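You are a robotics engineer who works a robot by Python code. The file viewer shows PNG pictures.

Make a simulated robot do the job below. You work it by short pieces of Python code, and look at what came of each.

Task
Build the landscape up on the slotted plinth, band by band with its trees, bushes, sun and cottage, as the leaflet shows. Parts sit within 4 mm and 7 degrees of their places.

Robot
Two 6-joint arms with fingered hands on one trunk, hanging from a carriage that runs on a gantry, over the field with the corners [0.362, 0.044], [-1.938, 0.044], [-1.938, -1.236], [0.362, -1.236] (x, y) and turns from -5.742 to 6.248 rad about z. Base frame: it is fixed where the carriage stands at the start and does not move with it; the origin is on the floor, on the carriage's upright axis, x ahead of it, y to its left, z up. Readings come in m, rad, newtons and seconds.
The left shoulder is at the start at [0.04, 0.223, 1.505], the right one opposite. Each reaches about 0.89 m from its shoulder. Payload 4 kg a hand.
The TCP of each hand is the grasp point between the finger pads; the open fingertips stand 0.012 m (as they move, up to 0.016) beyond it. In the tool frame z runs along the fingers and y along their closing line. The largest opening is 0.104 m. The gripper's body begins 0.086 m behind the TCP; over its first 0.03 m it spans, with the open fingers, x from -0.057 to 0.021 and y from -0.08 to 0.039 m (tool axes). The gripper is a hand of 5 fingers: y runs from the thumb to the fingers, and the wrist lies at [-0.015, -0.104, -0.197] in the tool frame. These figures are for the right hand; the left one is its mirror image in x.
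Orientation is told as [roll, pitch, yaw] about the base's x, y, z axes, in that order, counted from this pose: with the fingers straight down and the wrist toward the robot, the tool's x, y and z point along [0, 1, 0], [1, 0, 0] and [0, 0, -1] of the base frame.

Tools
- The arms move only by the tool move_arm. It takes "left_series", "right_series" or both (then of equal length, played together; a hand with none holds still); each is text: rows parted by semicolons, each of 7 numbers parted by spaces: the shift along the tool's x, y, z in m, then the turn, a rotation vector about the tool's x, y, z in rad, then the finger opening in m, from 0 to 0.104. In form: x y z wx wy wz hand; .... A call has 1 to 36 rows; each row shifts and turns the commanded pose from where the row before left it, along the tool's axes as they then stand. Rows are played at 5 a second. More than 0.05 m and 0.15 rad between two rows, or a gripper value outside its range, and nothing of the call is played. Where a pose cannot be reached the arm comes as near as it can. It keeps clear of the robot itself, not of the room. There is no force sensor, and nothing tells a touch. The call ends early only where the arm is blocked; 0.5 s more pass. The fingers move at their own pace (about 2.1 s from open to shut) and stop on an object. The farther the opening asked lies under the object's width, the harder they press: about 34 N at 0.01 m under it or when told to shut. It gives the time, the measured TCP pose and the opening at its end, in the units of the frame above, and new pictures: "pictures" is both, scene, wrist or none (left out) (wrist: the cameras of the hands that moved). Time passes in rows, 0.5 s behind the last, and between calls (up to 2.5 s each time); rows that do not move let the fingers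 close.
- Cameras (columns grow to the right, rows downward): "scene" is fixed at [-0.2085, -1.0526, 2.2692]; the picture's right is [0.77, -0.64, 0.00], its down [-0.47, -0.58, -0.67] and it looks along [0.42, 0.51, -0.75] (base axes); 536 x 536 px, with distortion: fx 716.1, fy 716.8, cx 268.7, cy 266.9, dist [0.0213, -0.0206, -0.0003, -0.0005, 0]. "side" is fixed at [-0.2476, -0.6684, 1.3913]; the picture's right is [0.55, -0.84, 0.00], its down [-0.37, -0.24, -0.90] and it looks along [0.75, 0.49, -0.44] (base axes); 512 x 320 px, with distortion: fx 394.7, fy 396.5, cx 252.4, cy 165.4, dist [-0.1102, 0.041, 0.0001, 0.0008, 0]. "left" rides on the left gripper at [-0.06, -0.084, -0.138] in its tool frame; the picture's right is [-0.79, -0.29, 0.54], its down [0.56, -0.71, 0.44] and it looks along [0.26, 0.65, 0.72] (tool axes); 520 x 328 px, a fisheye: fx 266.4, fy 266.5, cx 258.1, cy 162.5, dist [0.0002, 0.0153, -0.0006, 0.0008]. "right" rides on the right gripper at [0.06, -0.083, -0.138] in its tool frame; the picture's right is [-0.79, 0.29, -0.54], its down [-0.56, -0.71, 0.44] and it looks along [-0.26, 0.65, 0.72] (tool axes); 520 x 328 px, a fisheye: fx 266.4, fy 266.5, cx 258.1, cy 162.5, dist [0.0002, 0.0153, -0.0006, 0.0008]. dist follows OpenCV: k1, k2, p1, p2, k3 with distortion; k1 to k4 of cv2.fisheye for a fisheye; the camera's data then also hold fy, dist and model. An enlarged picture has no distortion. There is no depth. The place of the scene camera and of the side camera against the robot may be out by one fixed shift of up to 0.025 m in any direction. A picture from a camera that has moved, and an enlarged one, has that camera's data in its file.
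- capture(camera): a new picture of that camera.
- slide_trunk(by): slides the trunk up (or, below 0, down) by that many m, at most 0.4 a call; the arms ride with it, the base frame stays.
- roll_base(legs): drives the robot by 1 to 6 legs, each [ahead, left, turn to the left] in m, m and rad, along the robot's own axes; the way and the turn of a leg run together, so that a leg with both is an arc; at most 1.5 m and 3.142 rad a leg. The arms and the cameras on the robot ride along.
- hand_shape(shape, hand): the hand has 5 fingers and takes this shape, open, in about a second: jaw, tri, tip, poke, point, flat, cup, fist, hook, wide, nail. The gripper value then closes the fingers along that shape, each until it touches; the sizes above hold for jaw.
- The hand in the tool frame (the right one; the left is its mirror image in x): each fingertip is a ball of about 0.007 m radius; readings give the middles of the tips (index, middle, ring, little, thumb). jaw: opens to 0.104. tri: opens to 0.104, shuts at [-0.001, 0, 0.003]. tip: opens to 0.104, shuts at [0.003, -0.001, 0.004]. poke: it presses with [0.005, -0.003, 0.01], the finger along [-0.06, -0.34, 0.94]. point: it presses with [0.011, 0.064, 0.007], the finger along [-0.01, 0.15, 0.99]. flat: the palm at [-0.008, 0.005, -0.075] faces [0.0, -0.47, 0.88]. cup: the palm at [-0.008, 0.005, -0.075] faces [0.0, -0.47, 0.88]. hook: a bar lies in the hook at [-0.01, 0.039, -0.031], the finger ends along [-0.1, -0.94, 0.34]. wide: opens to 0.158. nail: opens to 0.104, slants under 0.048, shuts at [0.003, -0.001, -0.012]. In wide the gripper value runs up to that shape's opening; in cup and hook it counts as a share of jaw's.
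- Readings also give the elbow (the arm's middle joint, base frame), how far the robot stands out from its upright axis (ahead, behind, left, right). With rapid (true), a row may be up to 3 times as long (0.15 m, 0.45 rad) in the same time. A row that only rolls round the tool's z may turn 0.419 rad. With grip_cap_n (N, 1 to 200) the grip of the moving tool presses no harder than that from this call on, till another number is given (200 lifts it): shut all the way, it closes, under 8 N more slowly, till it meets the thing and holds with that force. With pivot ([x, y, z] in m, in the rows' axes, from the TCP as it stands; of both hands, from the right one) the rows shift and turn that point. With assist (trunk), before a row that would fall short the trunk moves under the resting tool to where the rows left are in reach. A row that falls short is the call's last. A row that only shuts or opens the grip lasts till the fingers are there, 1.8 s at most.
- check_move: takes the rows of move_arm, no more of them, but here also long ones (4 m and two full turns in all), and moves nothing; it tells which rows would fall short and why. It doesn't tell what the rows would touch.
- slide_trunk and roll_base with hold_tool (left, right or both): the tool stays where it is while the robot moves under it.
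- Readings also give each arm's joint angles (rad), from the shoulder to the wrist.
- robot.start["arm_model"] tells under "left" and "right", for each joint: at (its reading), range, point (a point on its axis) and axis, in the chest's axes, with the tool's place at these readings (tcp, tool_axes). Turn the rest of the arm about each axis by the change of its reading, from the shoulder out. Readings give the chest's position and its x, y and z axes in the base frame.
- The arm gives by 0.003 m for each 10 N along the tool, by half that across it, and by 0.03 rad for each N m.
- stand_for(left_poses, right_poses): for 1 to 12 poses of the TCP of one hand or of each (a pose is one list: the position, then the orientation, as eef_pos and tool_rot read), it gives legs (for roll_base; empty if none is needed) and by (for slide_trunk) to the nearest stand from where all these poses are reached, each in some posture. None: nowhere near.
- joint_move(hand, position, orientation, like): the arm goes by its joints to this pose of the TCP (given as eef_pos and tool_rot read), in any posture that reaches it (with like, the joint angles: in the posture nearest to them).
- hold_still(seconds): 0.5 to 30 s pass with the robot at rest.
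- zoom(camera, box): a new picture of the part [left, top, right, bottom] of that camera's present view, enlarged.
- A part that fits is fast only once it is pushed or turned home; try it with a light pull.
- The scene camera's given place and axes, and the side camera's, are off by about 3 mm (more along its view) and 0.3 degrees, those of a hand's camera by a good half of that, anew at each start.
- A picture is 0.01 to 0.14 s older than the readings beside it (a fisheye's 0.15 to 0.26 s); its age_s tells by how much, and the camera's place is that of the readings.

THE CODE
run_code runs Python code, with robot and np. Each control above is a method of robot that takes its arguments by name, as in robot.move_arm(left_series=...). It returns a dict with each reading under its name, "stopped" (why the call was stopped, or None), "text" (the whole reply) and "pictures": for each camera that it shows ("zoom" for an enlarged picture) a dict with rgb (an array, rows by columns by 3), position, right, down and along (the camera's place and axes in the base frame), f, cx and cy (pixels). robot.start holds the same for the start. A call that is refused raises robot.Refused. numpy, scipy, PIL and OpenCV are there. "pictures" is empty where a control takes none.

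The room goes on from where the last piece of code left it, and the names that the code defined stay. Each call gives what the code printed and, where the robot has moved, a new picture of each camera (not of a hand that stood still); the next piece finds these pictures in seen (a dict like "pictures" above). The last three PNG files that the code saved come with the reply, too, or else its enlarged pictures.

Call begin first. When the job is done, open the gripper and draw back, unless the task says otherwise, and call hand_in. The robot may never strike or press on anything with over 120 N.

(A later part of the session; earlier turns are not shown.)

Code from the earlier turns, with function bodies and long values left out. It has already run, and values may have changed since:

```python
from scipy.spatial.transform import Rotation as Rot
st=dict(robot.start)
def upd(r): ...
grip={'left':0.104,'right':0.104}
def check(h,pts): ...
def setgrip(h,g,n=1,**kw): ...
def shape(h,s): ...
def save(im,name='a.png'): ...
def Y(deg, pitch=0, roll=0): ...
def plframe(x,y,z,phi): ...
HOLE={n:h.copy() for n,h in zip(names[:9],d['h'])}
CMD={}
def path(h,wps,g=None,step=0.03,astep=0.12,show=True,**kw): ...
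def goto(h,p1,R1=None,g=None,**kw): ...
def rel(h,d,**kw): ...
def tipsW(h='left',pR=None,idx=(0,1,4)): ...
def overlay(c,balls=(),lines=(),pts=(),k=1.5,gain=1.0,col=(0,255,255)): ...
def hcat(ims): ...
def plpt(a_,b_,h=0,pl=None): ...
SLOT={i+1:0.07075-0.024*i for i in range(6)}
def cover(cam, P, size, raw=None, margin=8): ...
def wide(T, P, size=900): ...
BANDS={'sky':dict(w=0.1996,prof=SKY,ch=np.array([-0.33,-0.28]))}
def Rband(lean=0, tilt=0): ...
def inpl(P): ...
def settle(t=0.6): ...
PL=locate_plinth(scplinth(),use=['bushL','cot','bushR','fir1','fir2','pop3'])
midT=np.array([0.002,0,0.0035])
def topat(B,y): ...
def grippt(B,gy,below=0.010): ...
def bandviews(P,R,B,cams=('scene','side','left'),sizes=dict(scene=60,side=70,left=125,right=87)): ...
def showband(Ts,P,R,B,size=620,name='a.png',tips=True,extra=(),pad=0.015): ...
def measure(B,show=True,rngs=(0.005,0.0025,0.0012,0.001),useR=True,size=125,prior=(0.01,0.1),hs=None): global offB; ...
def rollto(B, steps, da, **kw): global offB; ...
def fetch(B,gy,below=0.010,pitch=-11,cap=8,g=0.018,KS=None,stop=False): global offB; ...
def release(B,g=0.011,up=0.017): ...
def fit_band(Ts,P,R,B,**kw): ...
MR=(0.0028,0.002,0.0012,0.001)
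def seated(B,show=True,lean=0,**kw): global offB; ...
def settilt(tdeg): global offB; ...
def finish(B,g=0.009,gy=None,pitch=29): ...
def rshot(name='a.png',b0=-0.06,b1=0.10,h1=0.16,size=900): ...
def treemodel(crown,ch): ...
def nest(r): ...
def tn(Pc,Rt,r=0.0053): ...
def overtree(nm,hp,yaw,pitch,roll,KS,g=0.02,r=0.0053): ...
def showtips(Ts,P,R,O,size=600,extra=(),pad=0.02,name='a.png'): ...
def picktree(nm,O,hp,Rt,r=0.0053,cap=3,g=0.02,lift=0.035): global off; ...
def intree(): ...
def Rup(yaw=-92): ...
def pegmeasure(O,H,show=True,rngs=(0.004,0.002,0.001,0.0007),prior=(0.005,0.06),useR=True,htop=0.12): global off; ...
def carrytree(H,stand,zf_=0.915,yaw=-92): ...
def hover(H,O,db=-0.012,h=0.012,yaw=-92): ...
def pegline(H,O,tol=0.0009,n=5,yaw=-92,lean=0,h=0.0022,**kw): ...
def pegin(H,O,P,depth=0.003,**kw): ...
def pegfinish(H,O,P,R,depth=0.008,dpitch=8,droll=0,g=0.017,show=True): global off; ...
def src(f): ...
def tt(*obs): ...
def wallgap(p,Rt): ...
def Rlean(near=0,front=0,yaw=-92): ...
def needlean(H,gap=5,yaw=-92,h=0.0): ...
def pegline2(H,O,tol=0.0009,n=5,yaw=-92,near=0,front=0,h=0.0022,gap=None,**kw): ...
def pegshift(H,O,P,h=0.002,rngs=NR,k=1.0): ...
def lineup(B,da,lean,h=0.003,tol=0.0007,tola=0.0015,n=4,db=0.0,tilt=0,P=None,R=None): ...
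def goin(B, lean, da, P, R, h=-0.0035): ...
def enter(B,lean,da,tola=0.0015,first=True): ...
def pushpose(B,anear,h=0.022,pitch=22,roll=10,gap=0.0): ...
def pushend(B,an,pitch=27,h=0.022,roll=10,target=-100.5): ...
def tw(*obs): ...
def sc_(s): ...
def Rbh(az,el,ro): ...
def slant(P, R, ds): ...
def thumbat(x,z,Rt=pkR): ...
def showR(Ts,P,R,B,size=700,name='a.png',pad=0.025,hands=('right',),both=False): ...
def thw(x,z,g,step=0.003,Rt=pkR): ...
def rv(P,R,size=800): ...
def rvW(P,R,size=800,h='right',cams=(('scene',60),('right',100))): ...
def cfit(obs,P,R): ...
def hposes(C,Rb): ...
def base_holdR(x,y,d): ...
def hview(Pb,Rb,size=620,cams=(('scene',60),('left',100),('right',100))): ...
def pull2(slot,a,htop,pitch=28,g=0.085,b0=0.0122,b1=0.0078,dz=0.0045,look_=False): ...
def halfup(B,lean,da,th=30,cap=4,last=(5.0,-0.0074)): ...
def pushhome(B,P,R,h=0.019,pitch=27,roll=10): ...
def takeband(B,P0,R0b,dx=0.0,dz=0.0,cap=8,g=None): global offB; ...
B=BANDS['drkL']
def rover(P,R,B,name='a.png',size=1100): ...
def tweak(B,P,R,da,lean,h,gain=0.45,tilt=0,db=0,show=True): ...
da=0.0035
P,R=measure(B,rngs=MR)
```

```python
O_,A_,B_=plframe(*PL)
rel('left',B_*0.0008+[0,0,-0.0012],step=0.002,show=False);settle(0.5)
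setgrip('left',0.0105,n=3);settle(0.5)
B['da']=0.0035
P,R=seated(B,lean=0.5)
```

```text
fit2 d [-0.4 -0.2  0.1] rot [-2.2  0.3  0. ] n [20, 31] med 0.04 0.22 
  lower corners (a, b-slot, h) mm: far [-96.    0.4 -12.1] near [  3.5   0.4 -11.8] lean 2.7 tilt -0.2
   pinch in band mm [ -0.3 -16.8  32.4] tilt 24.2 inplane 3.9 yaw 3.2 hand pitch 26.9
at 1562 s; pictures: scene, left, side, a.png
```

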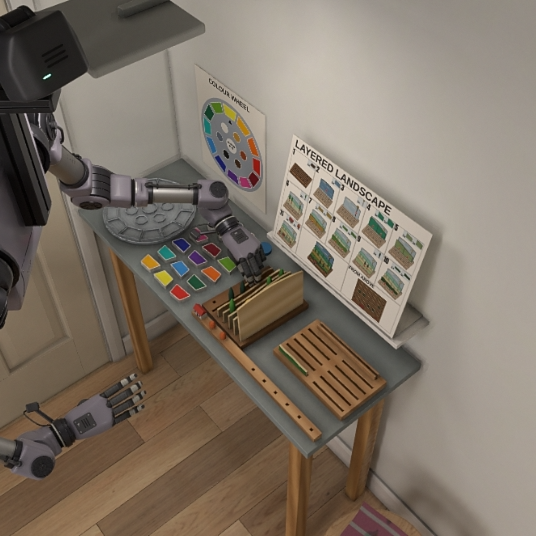

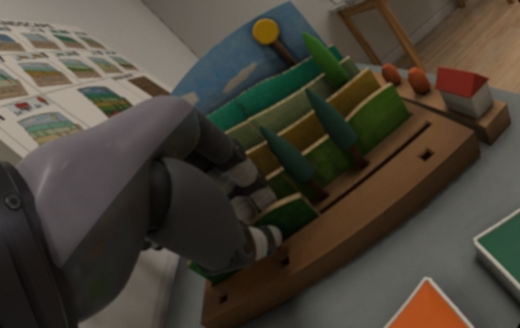

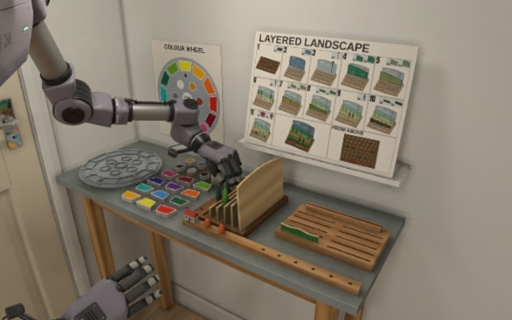

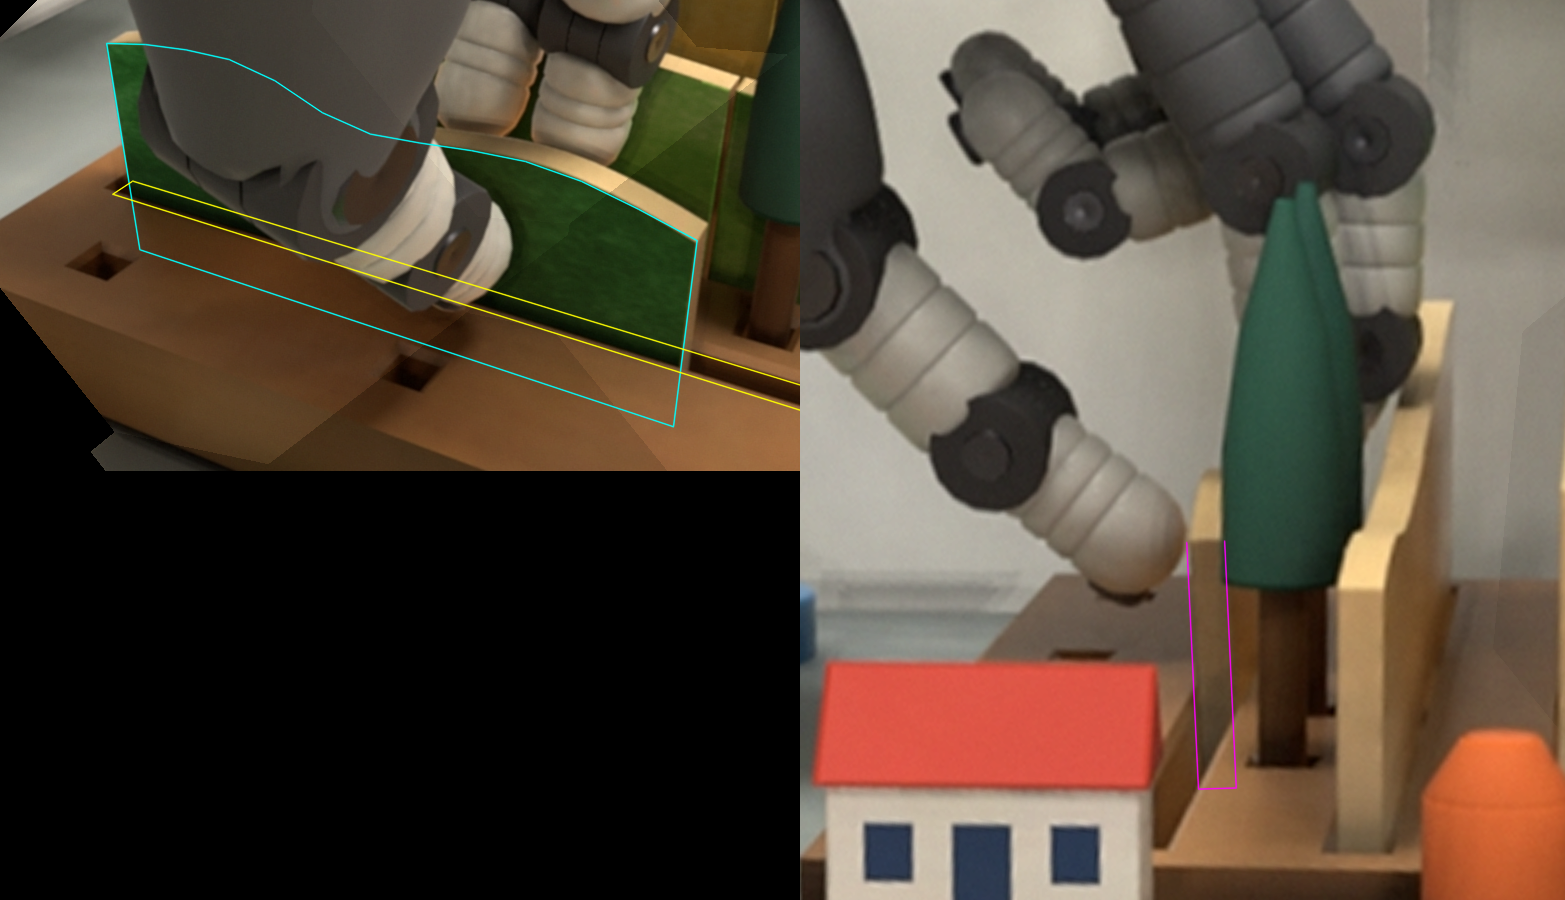

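```python
release(B,g=0.0105,up=0.012)
P,R=seated(B,lean=0.5)
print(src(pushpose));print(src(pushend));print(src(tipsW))
```

```text
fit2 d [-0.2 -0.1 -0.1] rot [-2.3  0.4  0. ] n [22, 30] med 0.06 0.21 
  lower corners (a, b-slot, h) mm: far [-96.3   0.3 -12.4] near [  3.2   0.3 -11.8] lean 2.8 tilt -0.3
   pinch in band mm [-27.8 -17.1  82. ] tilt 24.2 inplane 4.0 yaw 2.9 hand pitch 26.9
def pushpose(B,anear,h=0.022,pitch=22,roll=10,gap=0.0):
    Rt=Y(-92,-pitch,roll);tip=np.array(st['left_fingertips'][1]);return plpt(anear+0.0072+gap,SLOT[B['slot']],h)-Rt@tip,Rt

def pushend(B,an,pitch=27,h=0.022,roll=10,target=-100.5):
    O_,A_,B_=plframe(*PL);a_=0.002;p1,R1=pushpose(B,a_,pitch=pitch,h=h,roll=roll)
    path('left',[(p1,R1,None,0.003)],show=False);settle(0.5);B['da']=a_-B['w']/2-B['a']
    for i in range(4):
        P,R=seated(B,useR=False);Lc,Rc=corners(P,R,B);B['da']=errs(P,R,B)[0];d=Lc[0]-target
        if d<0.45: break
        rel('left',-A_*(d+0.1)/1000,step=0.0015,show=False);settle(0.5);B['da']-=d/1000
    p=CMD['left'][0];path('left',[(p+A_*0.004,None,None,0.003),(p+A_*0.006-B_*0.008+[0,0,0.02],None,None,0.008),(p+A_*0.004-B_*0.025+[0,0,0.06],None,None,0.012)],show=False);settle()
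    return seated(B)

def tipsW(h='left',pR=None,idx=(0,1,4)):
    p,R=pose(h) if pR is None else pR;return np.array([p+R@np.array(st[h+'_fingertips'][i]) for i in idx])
at 1568 s; pictures: scene, left, side, a.png
```

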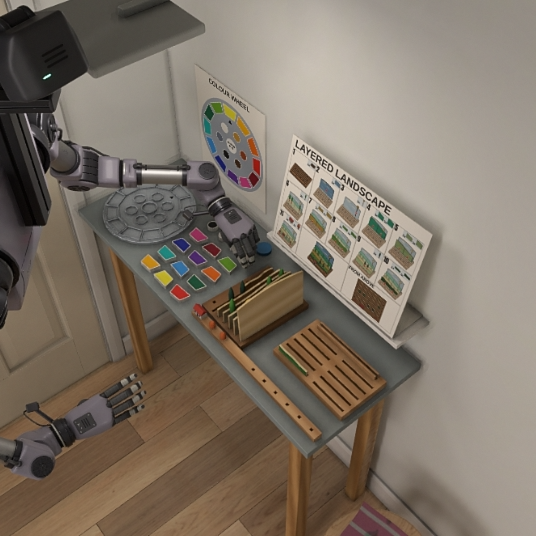

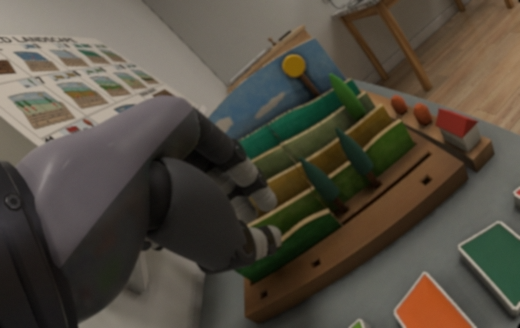

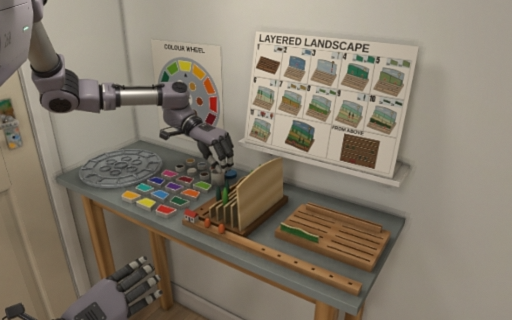

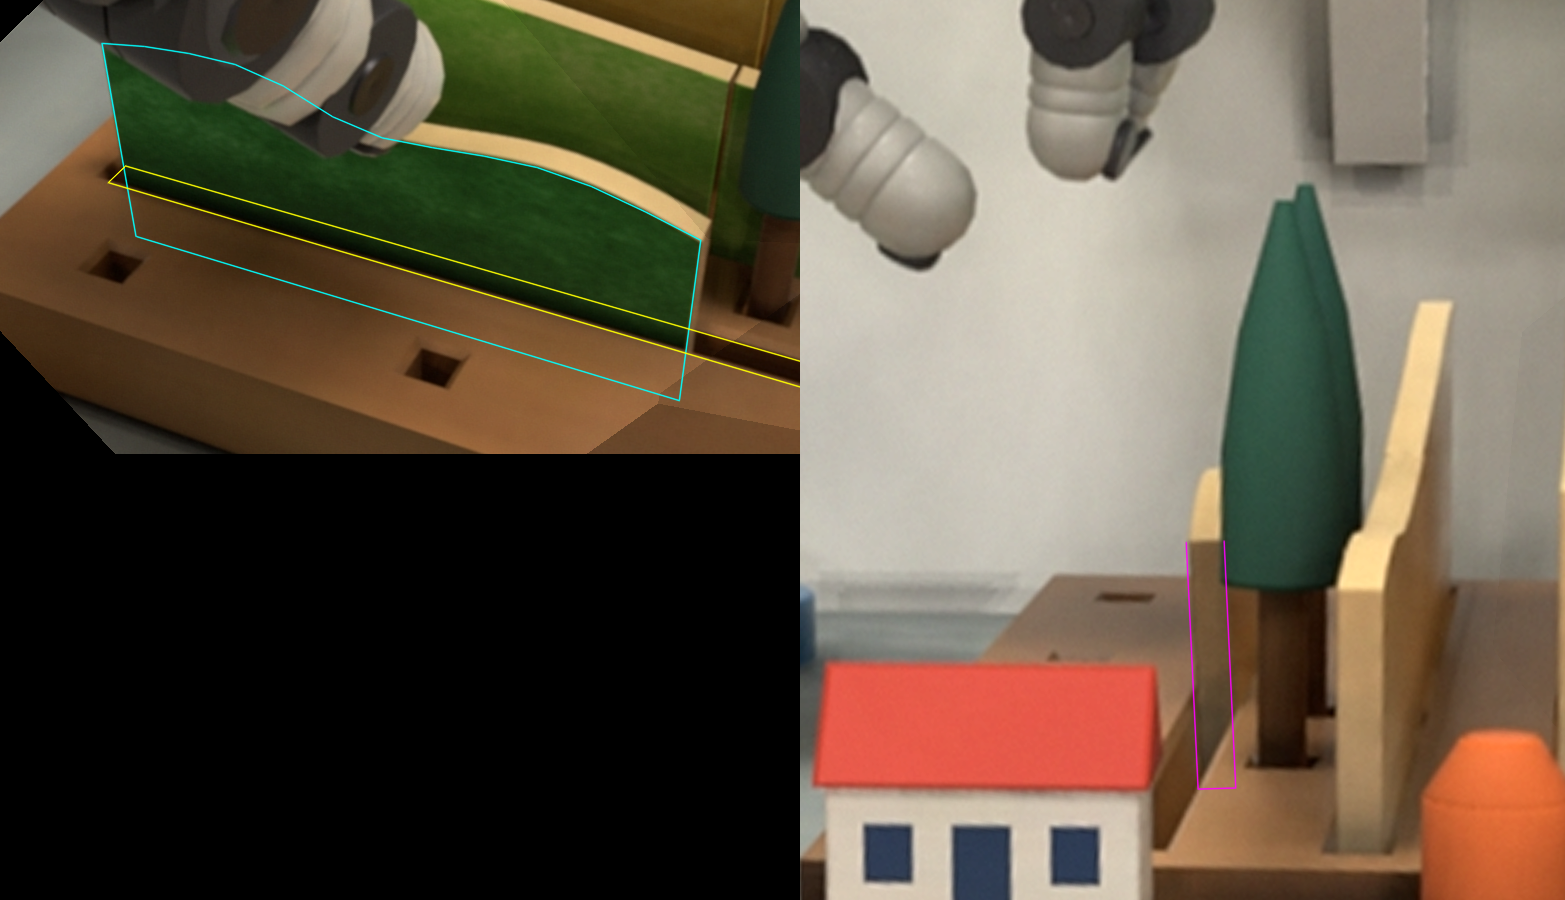

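```python
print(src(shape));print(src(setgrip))
O_,A_,B_=plframe(*PL)
Rt=Y(-92,-4,8);tipP=np.array([-0.011,0.064,0.0])
p=plpt(0.016,SLOT[6]-0.03,0.075)-Rt@tipP
print(check('left',[(p,Rt)]))
goto('left',p,Rt);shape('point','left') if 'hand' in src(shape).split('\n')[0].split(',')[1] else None
print(st['left_fingertips'])
```

```text
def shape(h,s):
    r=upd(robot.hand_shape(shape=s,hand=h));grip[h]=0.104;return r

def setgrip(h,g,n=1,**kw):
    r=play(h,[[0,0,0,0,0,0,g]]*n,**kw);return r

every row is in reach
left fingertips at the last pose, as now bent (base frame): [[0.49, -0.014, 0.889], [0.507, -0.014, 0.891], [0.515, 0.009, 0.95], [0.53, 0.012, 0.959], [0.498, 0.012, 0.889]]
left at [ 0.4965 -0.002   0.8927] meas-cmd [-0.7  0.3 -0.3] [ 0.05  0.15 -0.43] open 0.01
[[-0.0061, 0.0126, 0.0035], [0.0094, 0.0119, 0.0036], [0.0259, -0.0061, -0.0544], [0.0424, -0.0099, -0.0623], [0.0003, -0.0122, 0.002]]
at 1571 s; pictures: scene, left, side
```

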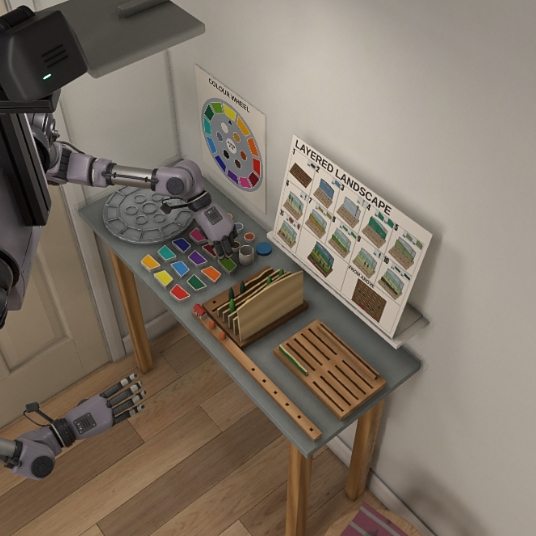

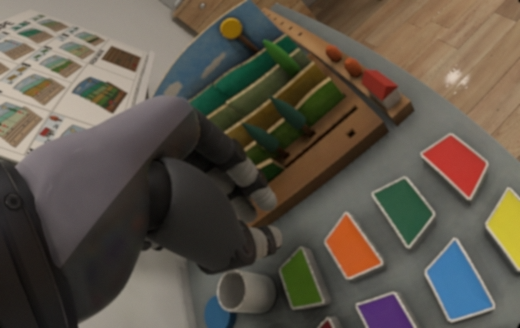

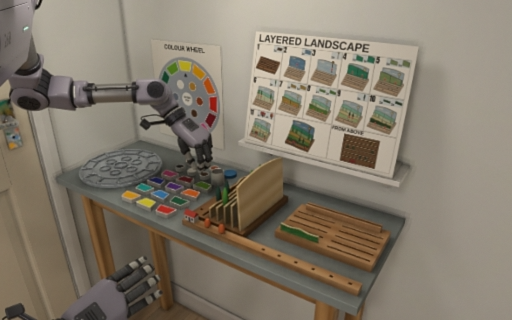

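```python
shape('left','point');settle(0.5);print(st['left_fingertips'],grip)
print([np.round(inpl(t)-[0,SLOT[6]*1000,0],1) for t in tipsW('left',idx=(0,1,2,3,4))])
rshot('a.png',b0=-0.2,b1=0.02,h1=0.18)
```

```text
[[-0.0115, 0.0632, -0.0001], [0.0101, -0.0069, -0.057], [0.0261, -0.0104, -0.0619], [0.0425, -0.0113, -0.067], [-0.0162, 0.0311, -0.0277]] {'left': 0.104, 'right': 0.104}
[array([ 18. , -30.9,  74.4]), array([   3.7, -104.8,  128.8]), array([ -11.5, -108.7,  135.6]), array([ -27. , -109.9,  142.8]), array([ 26.2, -64.9,  98.9])]
at 1576 s; pictures: scene, left, side, a.png
```

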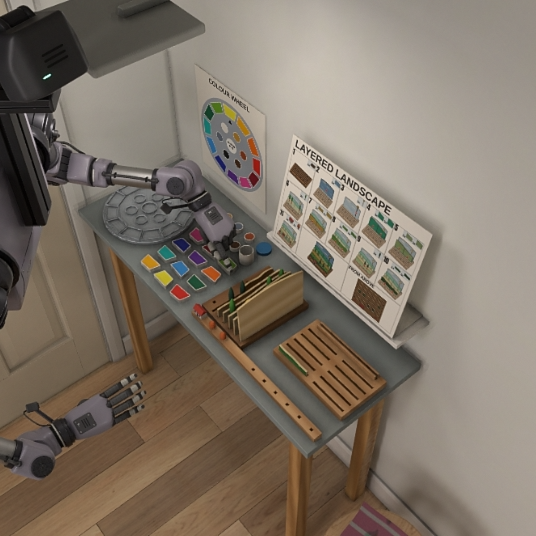

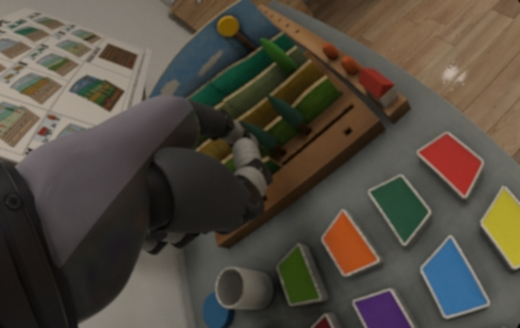

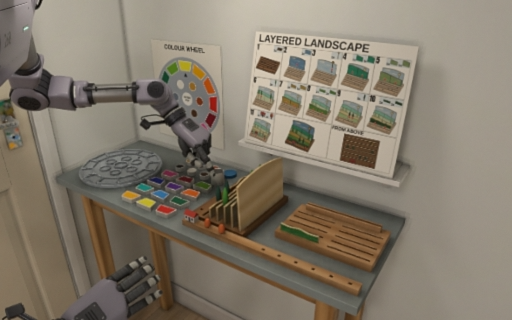

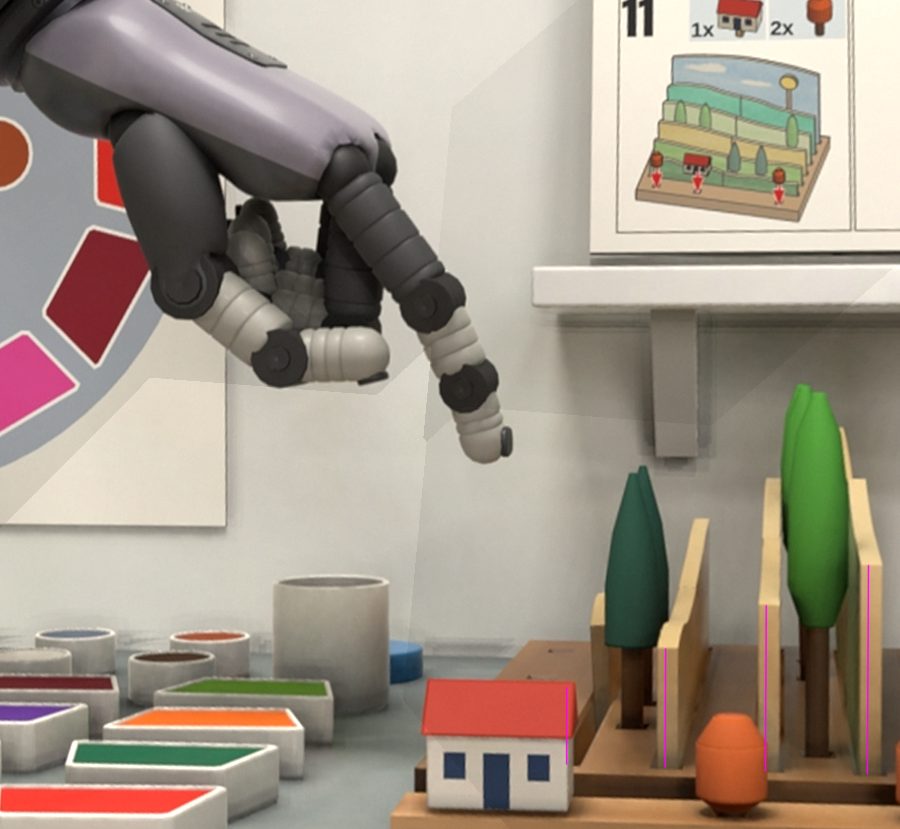

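```python
def tipto(a,b,h,Rt,step=0.01):
    return (plpt(a,b,h)-Rt@np.array(st['left_fingertips'][0]),Rt,None,step)
Rt=Y(-92,-10,6)
path('left',[tipto(0.0145,SLOT[6]-0.022,0.03,Rt),tipto(0.0145,SLOT[6]-0.018,0.013,Rt,0.006),tipto(0.0145,SLOT[6]-0.005,0.013,Rt,0.004)],show=False);settle()
print([np.round(inpl(t)-[0,SLOT[6]*1000,0],1) for t in tipsW('left',idx=(0,4))])
im=rshot(None,b0=-0.11,b1=-0.01,h1=0.08,size=800)
T=cover('left',np.array([plpt(a_,b_,h_) for a_ in(-0.03,0.04) for b_ in(-0.075,-0.03) for h_ in(0,0.04)]),125)
save(hcat([im,overlay(wide(T,np.array([plpt(a_,b_,h_) for a_ in(-0.03,0.04) for b_ in(-0.075,-0.03) for h_ in(0,0.04)]),800),lines=[],k=1,gain=1.4)]))
```

```text
[array([15.3, -5.9, 12.6]), array([ 22.6, -42.2,  33.5])]
at 1581 s; pictures: scene, left, side, a.png
```

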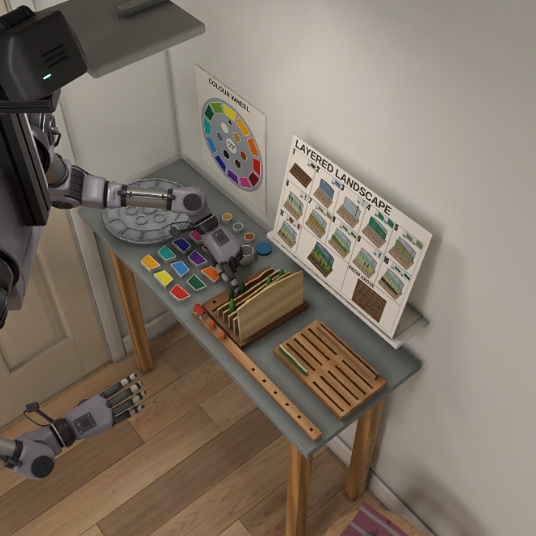

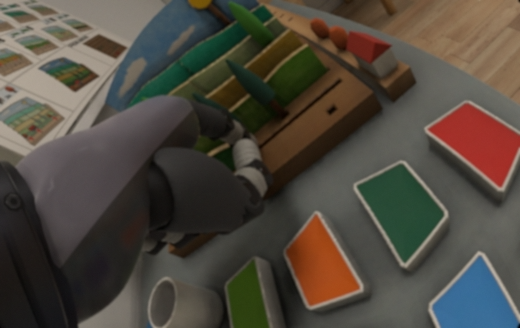

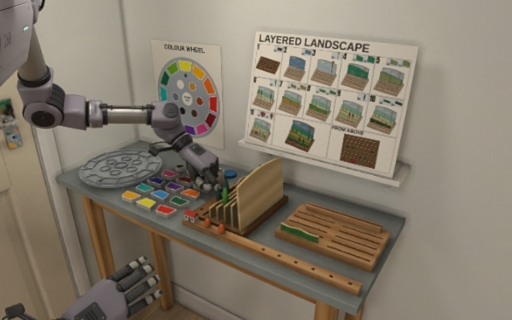

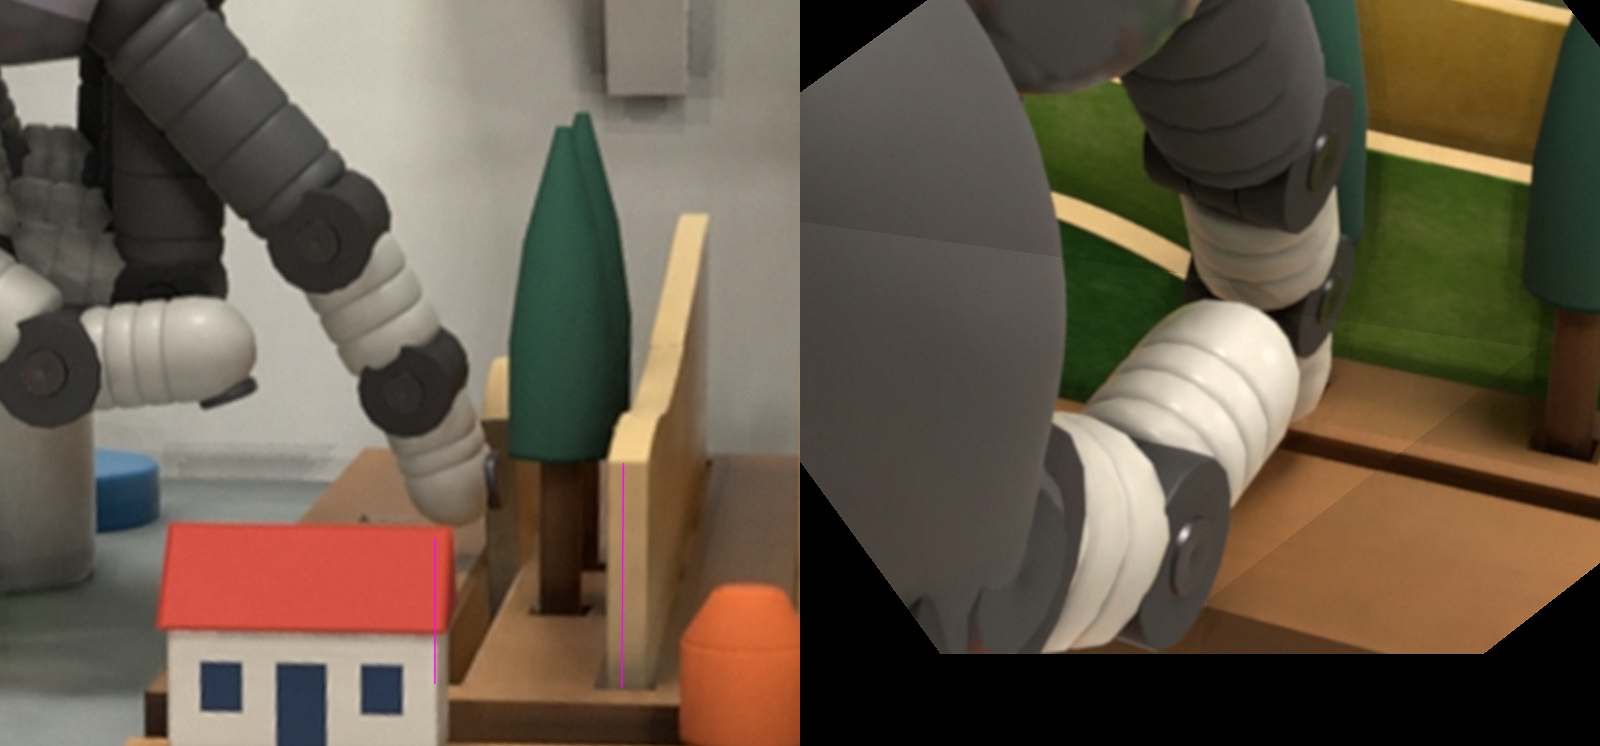

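```python
rel('left',B_*0.005,step=0.002,show=False);settle(0.5)
t=inpl(tipsW('left',idx=(0,))[0]);print(t-[0,SLOT[6]*1000,0])
rel('left',-A_*(t[0]-6.3)/1000,step=0.0015,show=False);settle(0.5)
t=inpl(tipsW('left',idx=(0,))[0]);print(t-[0,SLOT[6]*1000,0])
im=rshot(None,b0=-0.11,b1=-0.01,h1=0.08,size=800);save(im,'b.png')
pP=CMD['left'][0].copy()
path('left',[(pP+A_*0.004,None,None,0.002),(pP+A_*0.006-B_*0.012,None,None,0.004),(pP+A_*0.03-B_*0.03+[0,0,0.04],None,None,0.012)],show=False);settle()
B['da']=0.0;P,R=seated(B,lean=1.5)
```

```text
[16.01 -1.06 11.85]
[ 5.16 -2.74 10.75]
fit2 d [ 0.4 -0.   0.1] rot [1.3 0.  0. ] n [0, 17] med nan 0.06 
  lower corners (a, b-slot, h) mm: far [-100.3    0.3  -12. ] near [ -0.8   0.3 -11.8] lean 0.2 tilt -0.1
   pinch in band mm [-92.  -71.6  52.1] tilt 9.8 inplane 6.0 yaw -1.0 hand pitch 10.0
at 1591 s; pictures: scene, left, side, b.png, a.png
```

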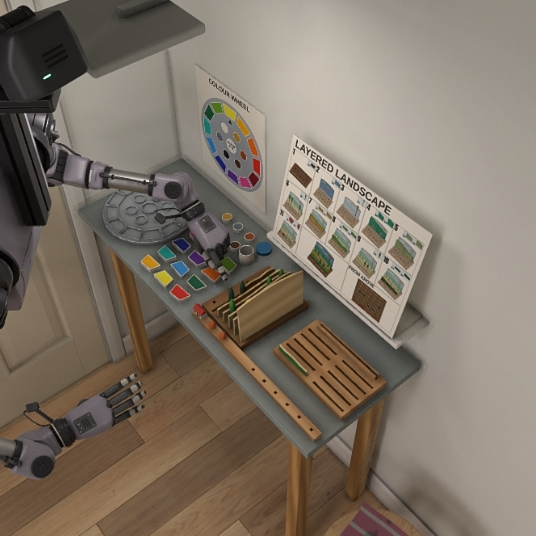

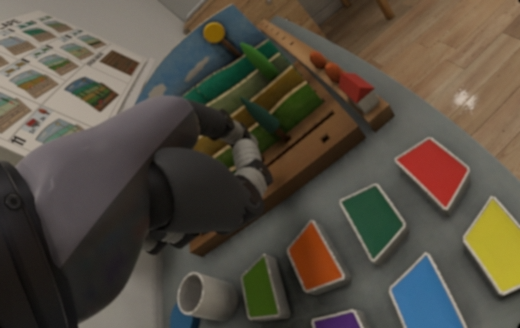

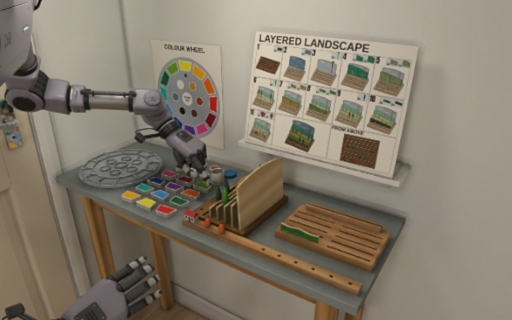

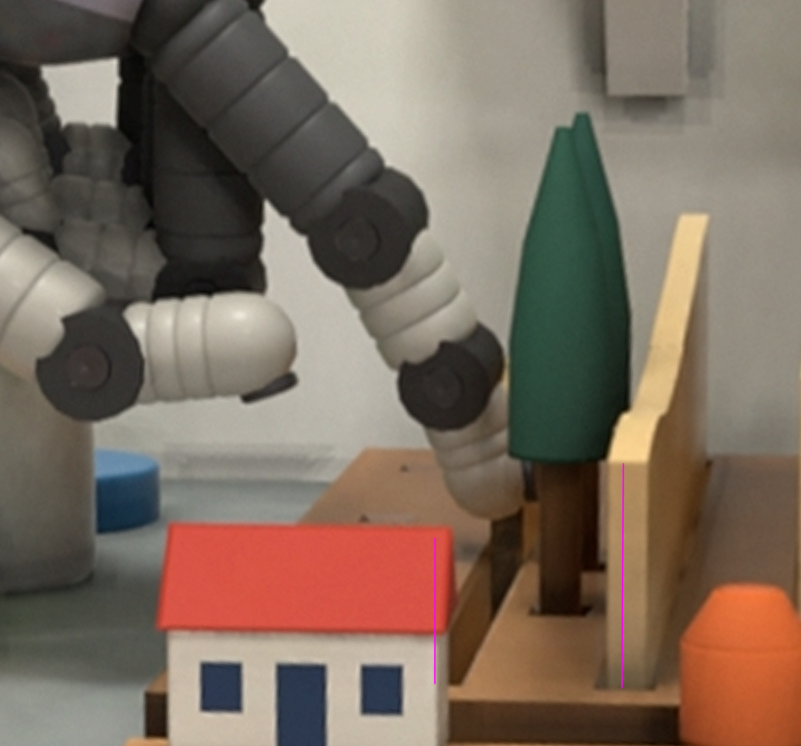

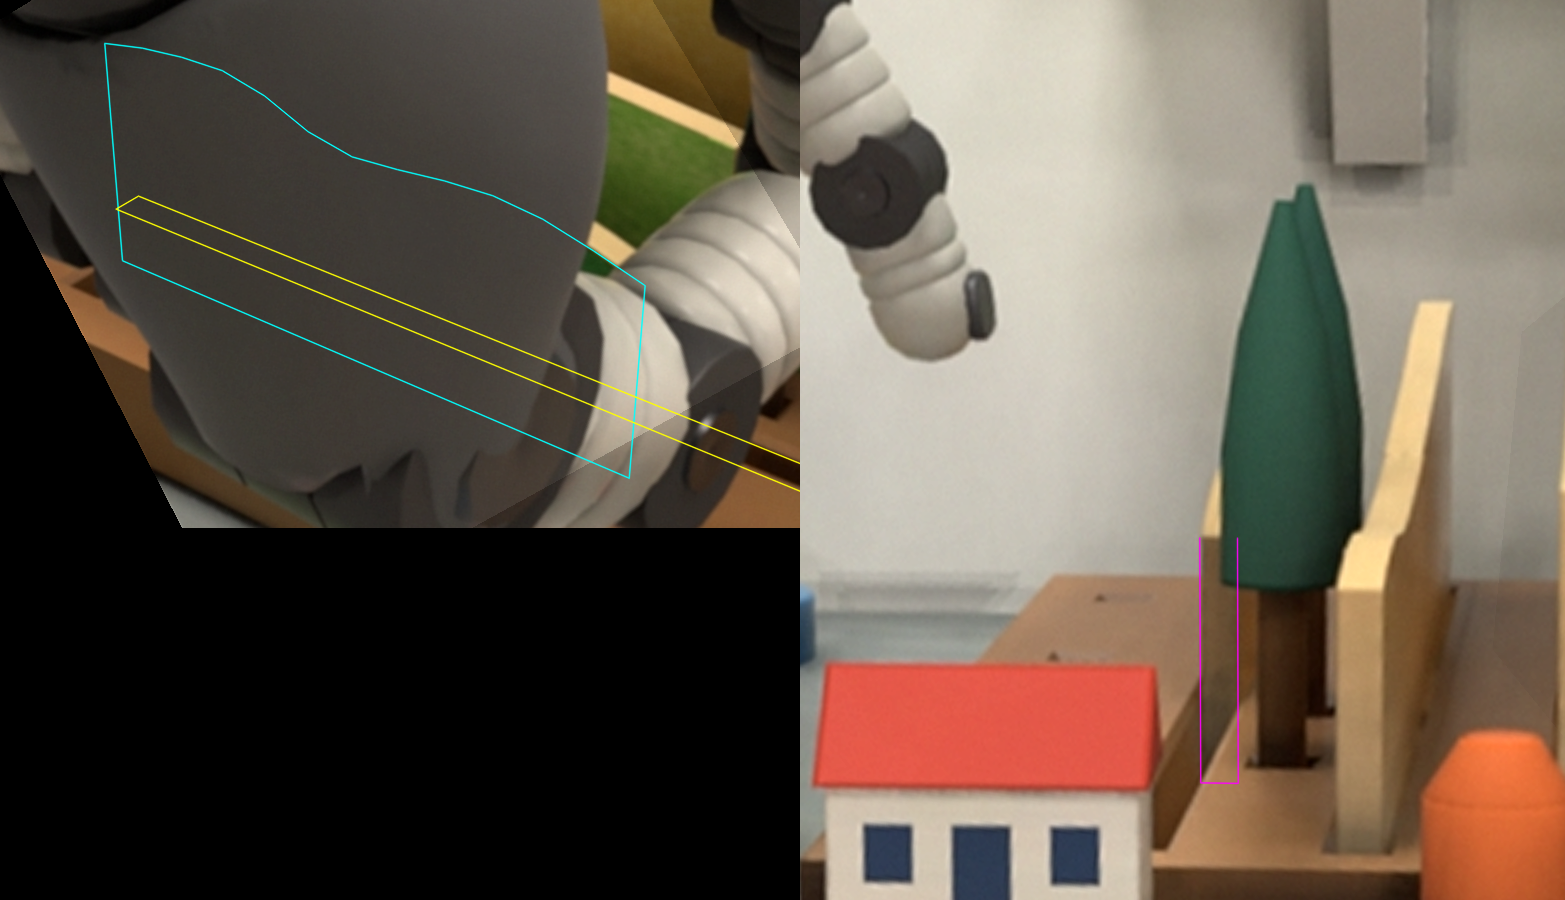

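```python
rel('left',-A_*0.065+[0,0,0.03],step=0.015,show=False);settle()
P,R=seated(B,lean=0.3)
```

```text
fit2 d [ 0.5 -0.   0.1] rot [ 0.2 -0.2  0. ] n [16, 16] med 0.03 0.06 
  lower corners (a, b-slot, h) mm: far [-100.5    0.2  -11.7] near [ -1.    0.2 -12. ] lean 0.1 tilt 0.1
   pinch in band mm [-91.9  -6.5  82. ] tilt 9.9 inplane 5.8 yaw -1.0 hand pitch 10.0
at 1596 s; pictures: scene, left, side, a.png
```

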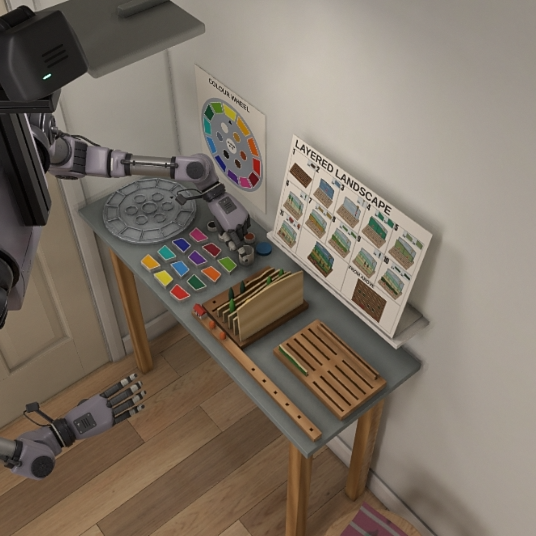

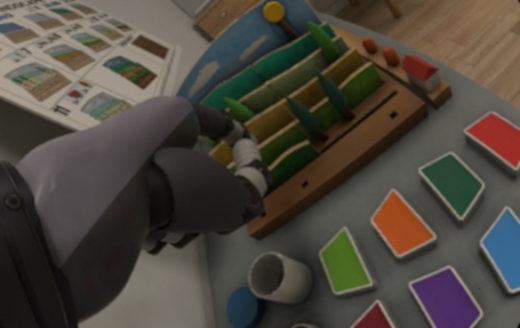

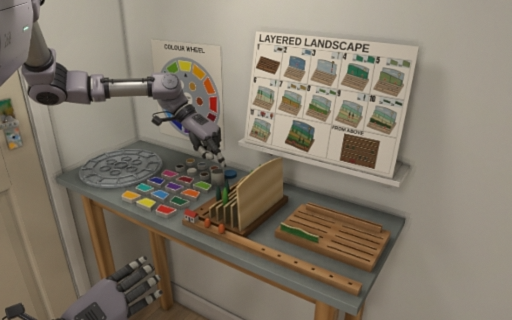

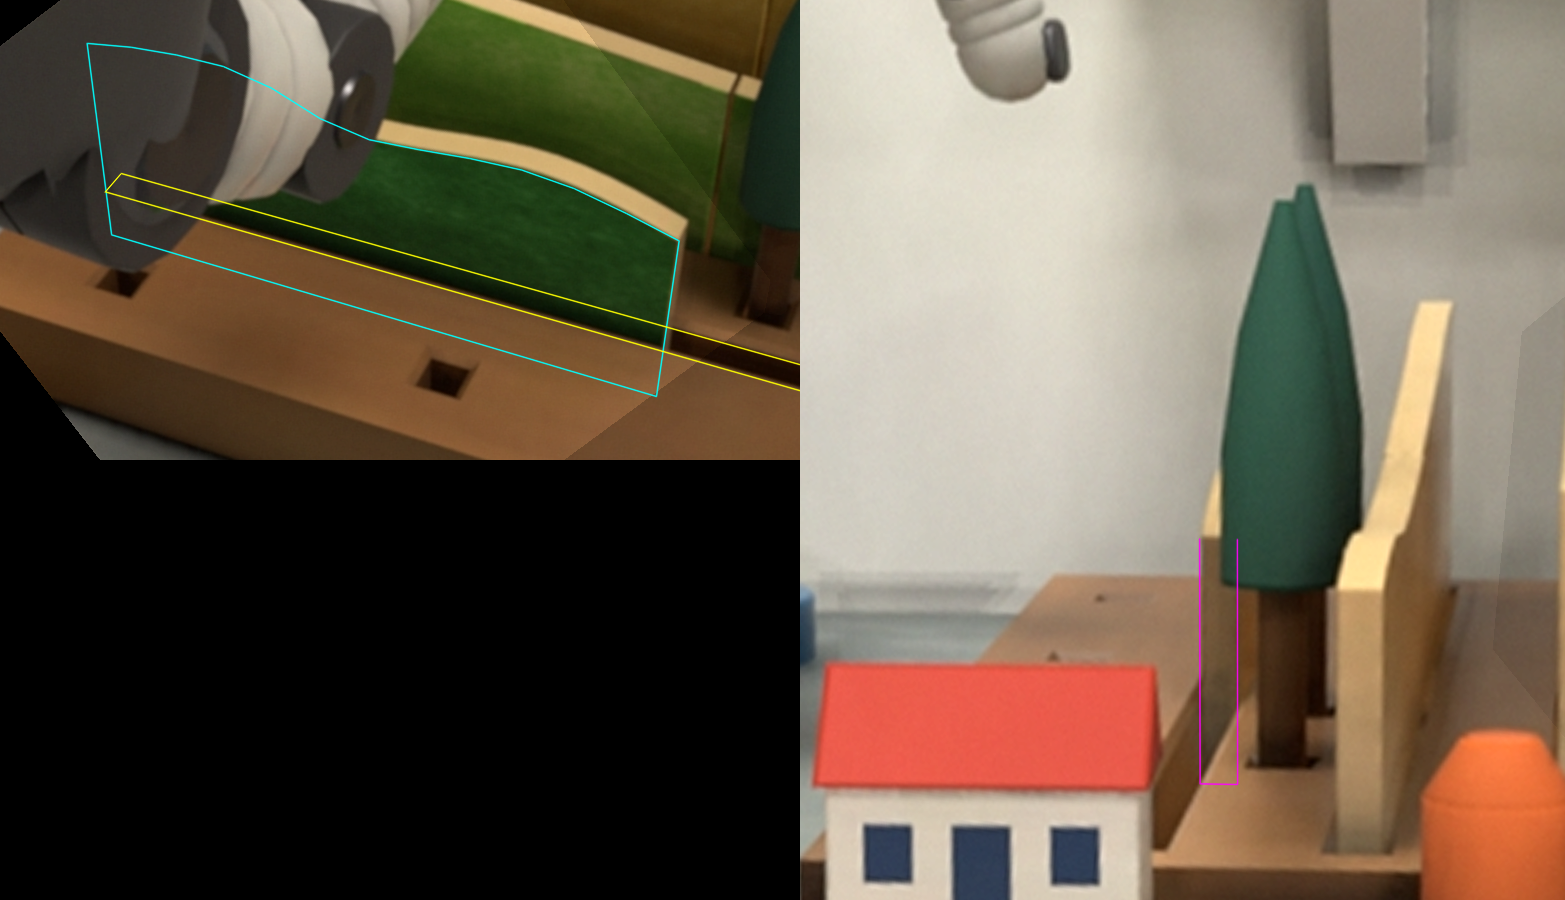

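```python
B['da']=-0.0006
rel('left',A_*0.06+[0,0,0.03],step=0.015,show=False);shape('left','tri');setgrip('left',0.012,n=2)
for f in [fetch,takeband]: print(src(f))
B2=BANDS['drkR'];print(B2['a'],B2['w'],B2['prof'],B2['rack'],B2['gy'],B2['H'])
```

```text
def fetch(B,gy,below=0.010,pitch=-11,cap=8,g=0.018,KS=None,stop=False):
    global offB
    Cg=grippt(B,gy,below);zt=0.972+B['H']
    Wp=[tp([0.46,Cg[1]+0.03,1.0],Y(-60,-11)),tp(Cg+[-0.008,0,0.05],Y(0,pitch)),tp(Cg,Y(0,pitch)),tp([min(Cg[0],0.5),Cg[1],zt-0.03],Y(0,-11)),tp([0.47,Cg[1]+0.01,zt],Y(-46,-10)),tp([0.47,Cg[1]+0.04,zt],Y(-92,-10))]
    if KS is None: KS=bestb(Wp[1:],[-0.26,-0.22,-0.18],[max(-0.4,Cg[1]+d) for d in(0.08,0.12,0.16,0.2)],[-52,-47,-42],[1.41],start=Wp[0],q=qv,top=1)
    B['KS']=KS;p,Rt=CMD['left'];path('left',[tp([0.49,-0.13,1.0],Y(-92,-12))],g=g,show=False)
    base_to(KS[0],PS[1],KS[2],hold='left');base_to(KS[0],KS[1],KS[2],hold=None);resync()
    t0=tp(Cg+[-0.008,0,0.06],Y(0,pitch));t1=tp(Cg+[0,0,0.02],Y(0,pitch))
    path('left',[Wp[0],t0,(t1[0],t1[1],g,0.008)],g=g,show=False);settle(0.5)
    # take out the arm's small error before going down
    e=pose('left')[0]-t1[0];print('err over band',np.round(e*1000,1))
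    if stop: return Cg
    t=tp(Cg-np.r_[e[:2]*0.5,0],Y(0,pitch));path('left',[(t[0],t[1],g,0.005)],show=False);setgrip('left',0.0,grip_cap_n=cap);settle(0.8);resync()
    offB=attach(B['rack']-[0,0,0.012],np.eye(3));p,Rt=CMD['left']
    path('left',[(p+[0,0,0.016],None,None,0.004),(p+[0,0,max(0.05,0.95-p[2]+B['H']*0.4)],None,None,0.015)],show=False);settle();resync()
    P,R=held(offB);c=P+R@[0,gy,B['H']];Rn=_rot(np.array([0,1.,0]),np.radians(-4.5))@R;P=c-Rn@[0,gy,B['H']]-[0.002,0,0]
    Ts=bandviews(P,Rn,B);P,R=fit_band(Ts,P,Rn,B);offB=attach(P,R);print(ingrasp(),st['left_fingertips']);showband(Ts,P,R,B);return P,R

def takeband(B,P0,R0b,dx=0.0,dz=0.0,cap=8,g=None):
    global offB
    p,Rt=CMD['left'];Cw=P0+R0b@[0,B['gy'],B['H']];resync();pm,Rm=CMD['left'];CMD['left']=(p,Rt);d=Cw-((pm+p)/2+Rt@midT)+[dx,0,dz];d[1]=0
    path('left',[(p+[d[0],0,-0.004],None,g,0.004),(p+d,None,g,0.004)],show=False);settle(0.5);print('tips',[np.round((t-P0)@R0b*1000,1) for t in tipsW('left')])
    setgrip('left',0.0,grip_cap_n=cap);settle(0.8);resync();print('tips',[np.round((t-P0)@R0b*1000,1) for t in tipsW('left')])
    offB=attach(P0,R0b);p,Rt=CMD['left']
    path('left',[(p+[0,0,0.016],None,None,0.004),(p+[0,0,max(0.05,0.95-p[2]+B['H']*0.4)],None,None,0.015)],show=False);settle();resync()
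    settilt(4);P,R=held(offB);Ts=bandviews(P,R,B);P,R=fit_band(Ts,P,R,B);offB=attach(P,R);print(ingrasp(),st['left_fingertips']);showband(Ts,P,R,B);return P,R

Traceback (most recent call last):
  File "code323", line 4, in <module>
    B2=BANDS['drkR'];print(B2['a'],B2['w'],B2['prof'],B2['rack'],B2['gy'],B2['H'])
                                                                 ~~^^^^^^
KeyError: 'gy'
at 1602 s; pictures: scene, left, side
```

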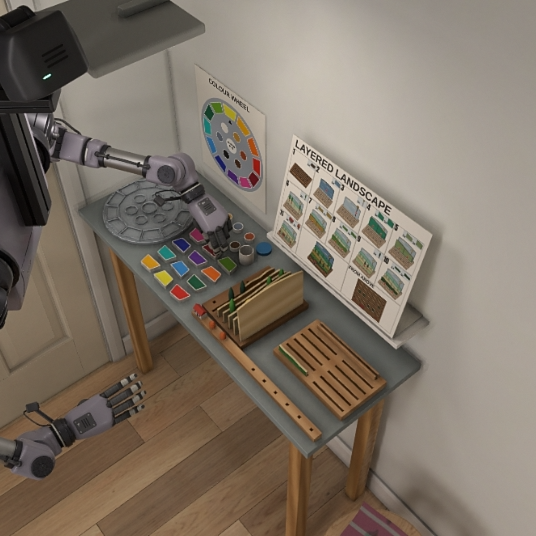

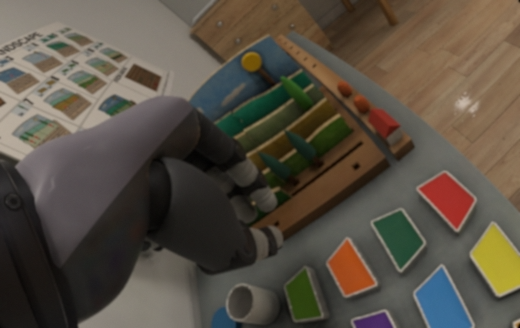

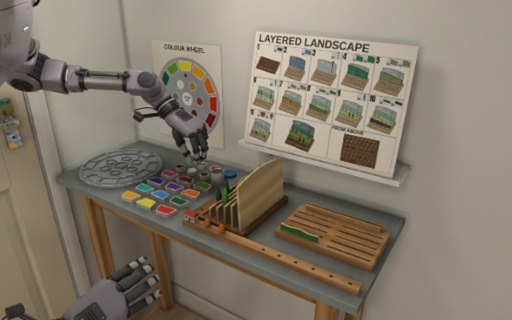

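```python
print(B2['a'],B2['w'],np.round(B2['prof'],1),B2['rack'],B['KS'],B['rack'],BANDS['grnR']['KS'] if 'grnR' in BANDS else list(BANDS))
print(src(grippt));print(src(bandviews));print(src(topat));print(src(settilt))
print({k:np.round(np.array(v)*1000,1) for k,v in HOLE.items()})
```

```text
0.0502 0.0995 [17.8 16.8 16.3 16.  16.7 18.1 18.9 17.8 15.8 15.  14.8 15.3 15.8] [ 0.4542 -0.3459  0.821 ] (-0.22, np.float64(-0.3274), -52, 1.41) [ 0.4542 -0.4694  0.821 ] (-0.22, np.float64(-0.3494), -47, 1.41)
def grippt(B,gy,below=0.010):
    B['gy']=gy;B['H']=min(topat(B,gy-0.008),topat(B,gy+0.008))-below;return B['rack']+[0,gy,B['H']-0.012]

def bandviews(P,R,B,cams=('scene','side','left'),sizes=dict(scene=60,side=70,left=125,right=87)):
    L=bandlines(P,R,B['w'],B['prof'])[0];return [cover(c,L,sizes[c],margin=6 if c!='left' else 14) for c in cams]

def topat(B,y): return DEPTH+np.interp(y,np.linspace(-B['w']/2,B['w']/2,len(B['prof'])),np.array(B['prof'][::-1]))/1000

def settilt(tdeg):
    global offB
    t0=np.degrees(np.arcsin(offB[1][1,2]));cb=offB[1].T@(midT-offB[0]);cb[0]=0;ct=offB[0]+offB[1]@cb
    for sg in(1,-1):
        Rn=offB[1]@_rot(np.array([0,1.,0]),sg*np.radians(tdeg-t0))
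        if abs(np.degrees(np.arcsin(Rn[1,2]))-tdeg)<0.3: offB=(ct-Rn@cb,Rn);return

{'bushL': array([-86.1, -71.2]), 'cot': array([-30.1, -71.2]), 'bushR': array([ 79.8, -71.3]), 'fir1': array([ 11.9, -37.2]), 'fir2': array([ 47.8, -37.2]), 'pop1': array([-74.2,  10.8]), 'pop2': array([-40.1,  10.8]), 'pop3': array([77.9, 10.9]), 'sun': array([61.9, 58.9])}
at 1602 s; pictures: none, as the robot has not moved
```

```python
B=BANDS['drkR']
Cg=fetch(B,-0.023,below=0.0055,pitch=-5,g=0.016,stop=True)
print(B['H'],Cg,B['KS'])
P0=B['rack']+[0,0,-0.0135];Ts=bandviews(P0,np.eye(3),B);P1,R1=fit_band(Ts,P0,np.eye(3),B);showband(Ts,P1,R1,B);print(P1,Rot.from_matrix(R1).as_rotvec(degrees=True))
```

```text
0.88 [0.088 0.541 0.    0.14 ] (-0.22, np.float64(-0.2089), -52, 1.41)
base [ -0.218  -0.038 -52.006   1.409] left [0.4881, -0.1256, 1.002] [-0.001, -0.212, -1.616]
base [ -0.223  -0.208 -52.092   1.41 ] left [0.4852, -0.2979, 1.0015] [0.0, -0.21, -1.618]
err over band [-0.1 -2.   0.4]
0.02415226130653267 [ 0.4542 -0.3689  0.8332] (-0.22, np.float64(-0.2089), -52, 1.41)
band fit d [0.7 1.  0.1] rot [ 0.2 -2.5  0.4] n [10, 25, 10] of 32 inl 45 med 0.07
[ 0.4549 -0.3449  0.8076] [ 0.1898 -2.4647  0.3624]
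at 1616 s; pictures: scene, right, left, side, a.png
```

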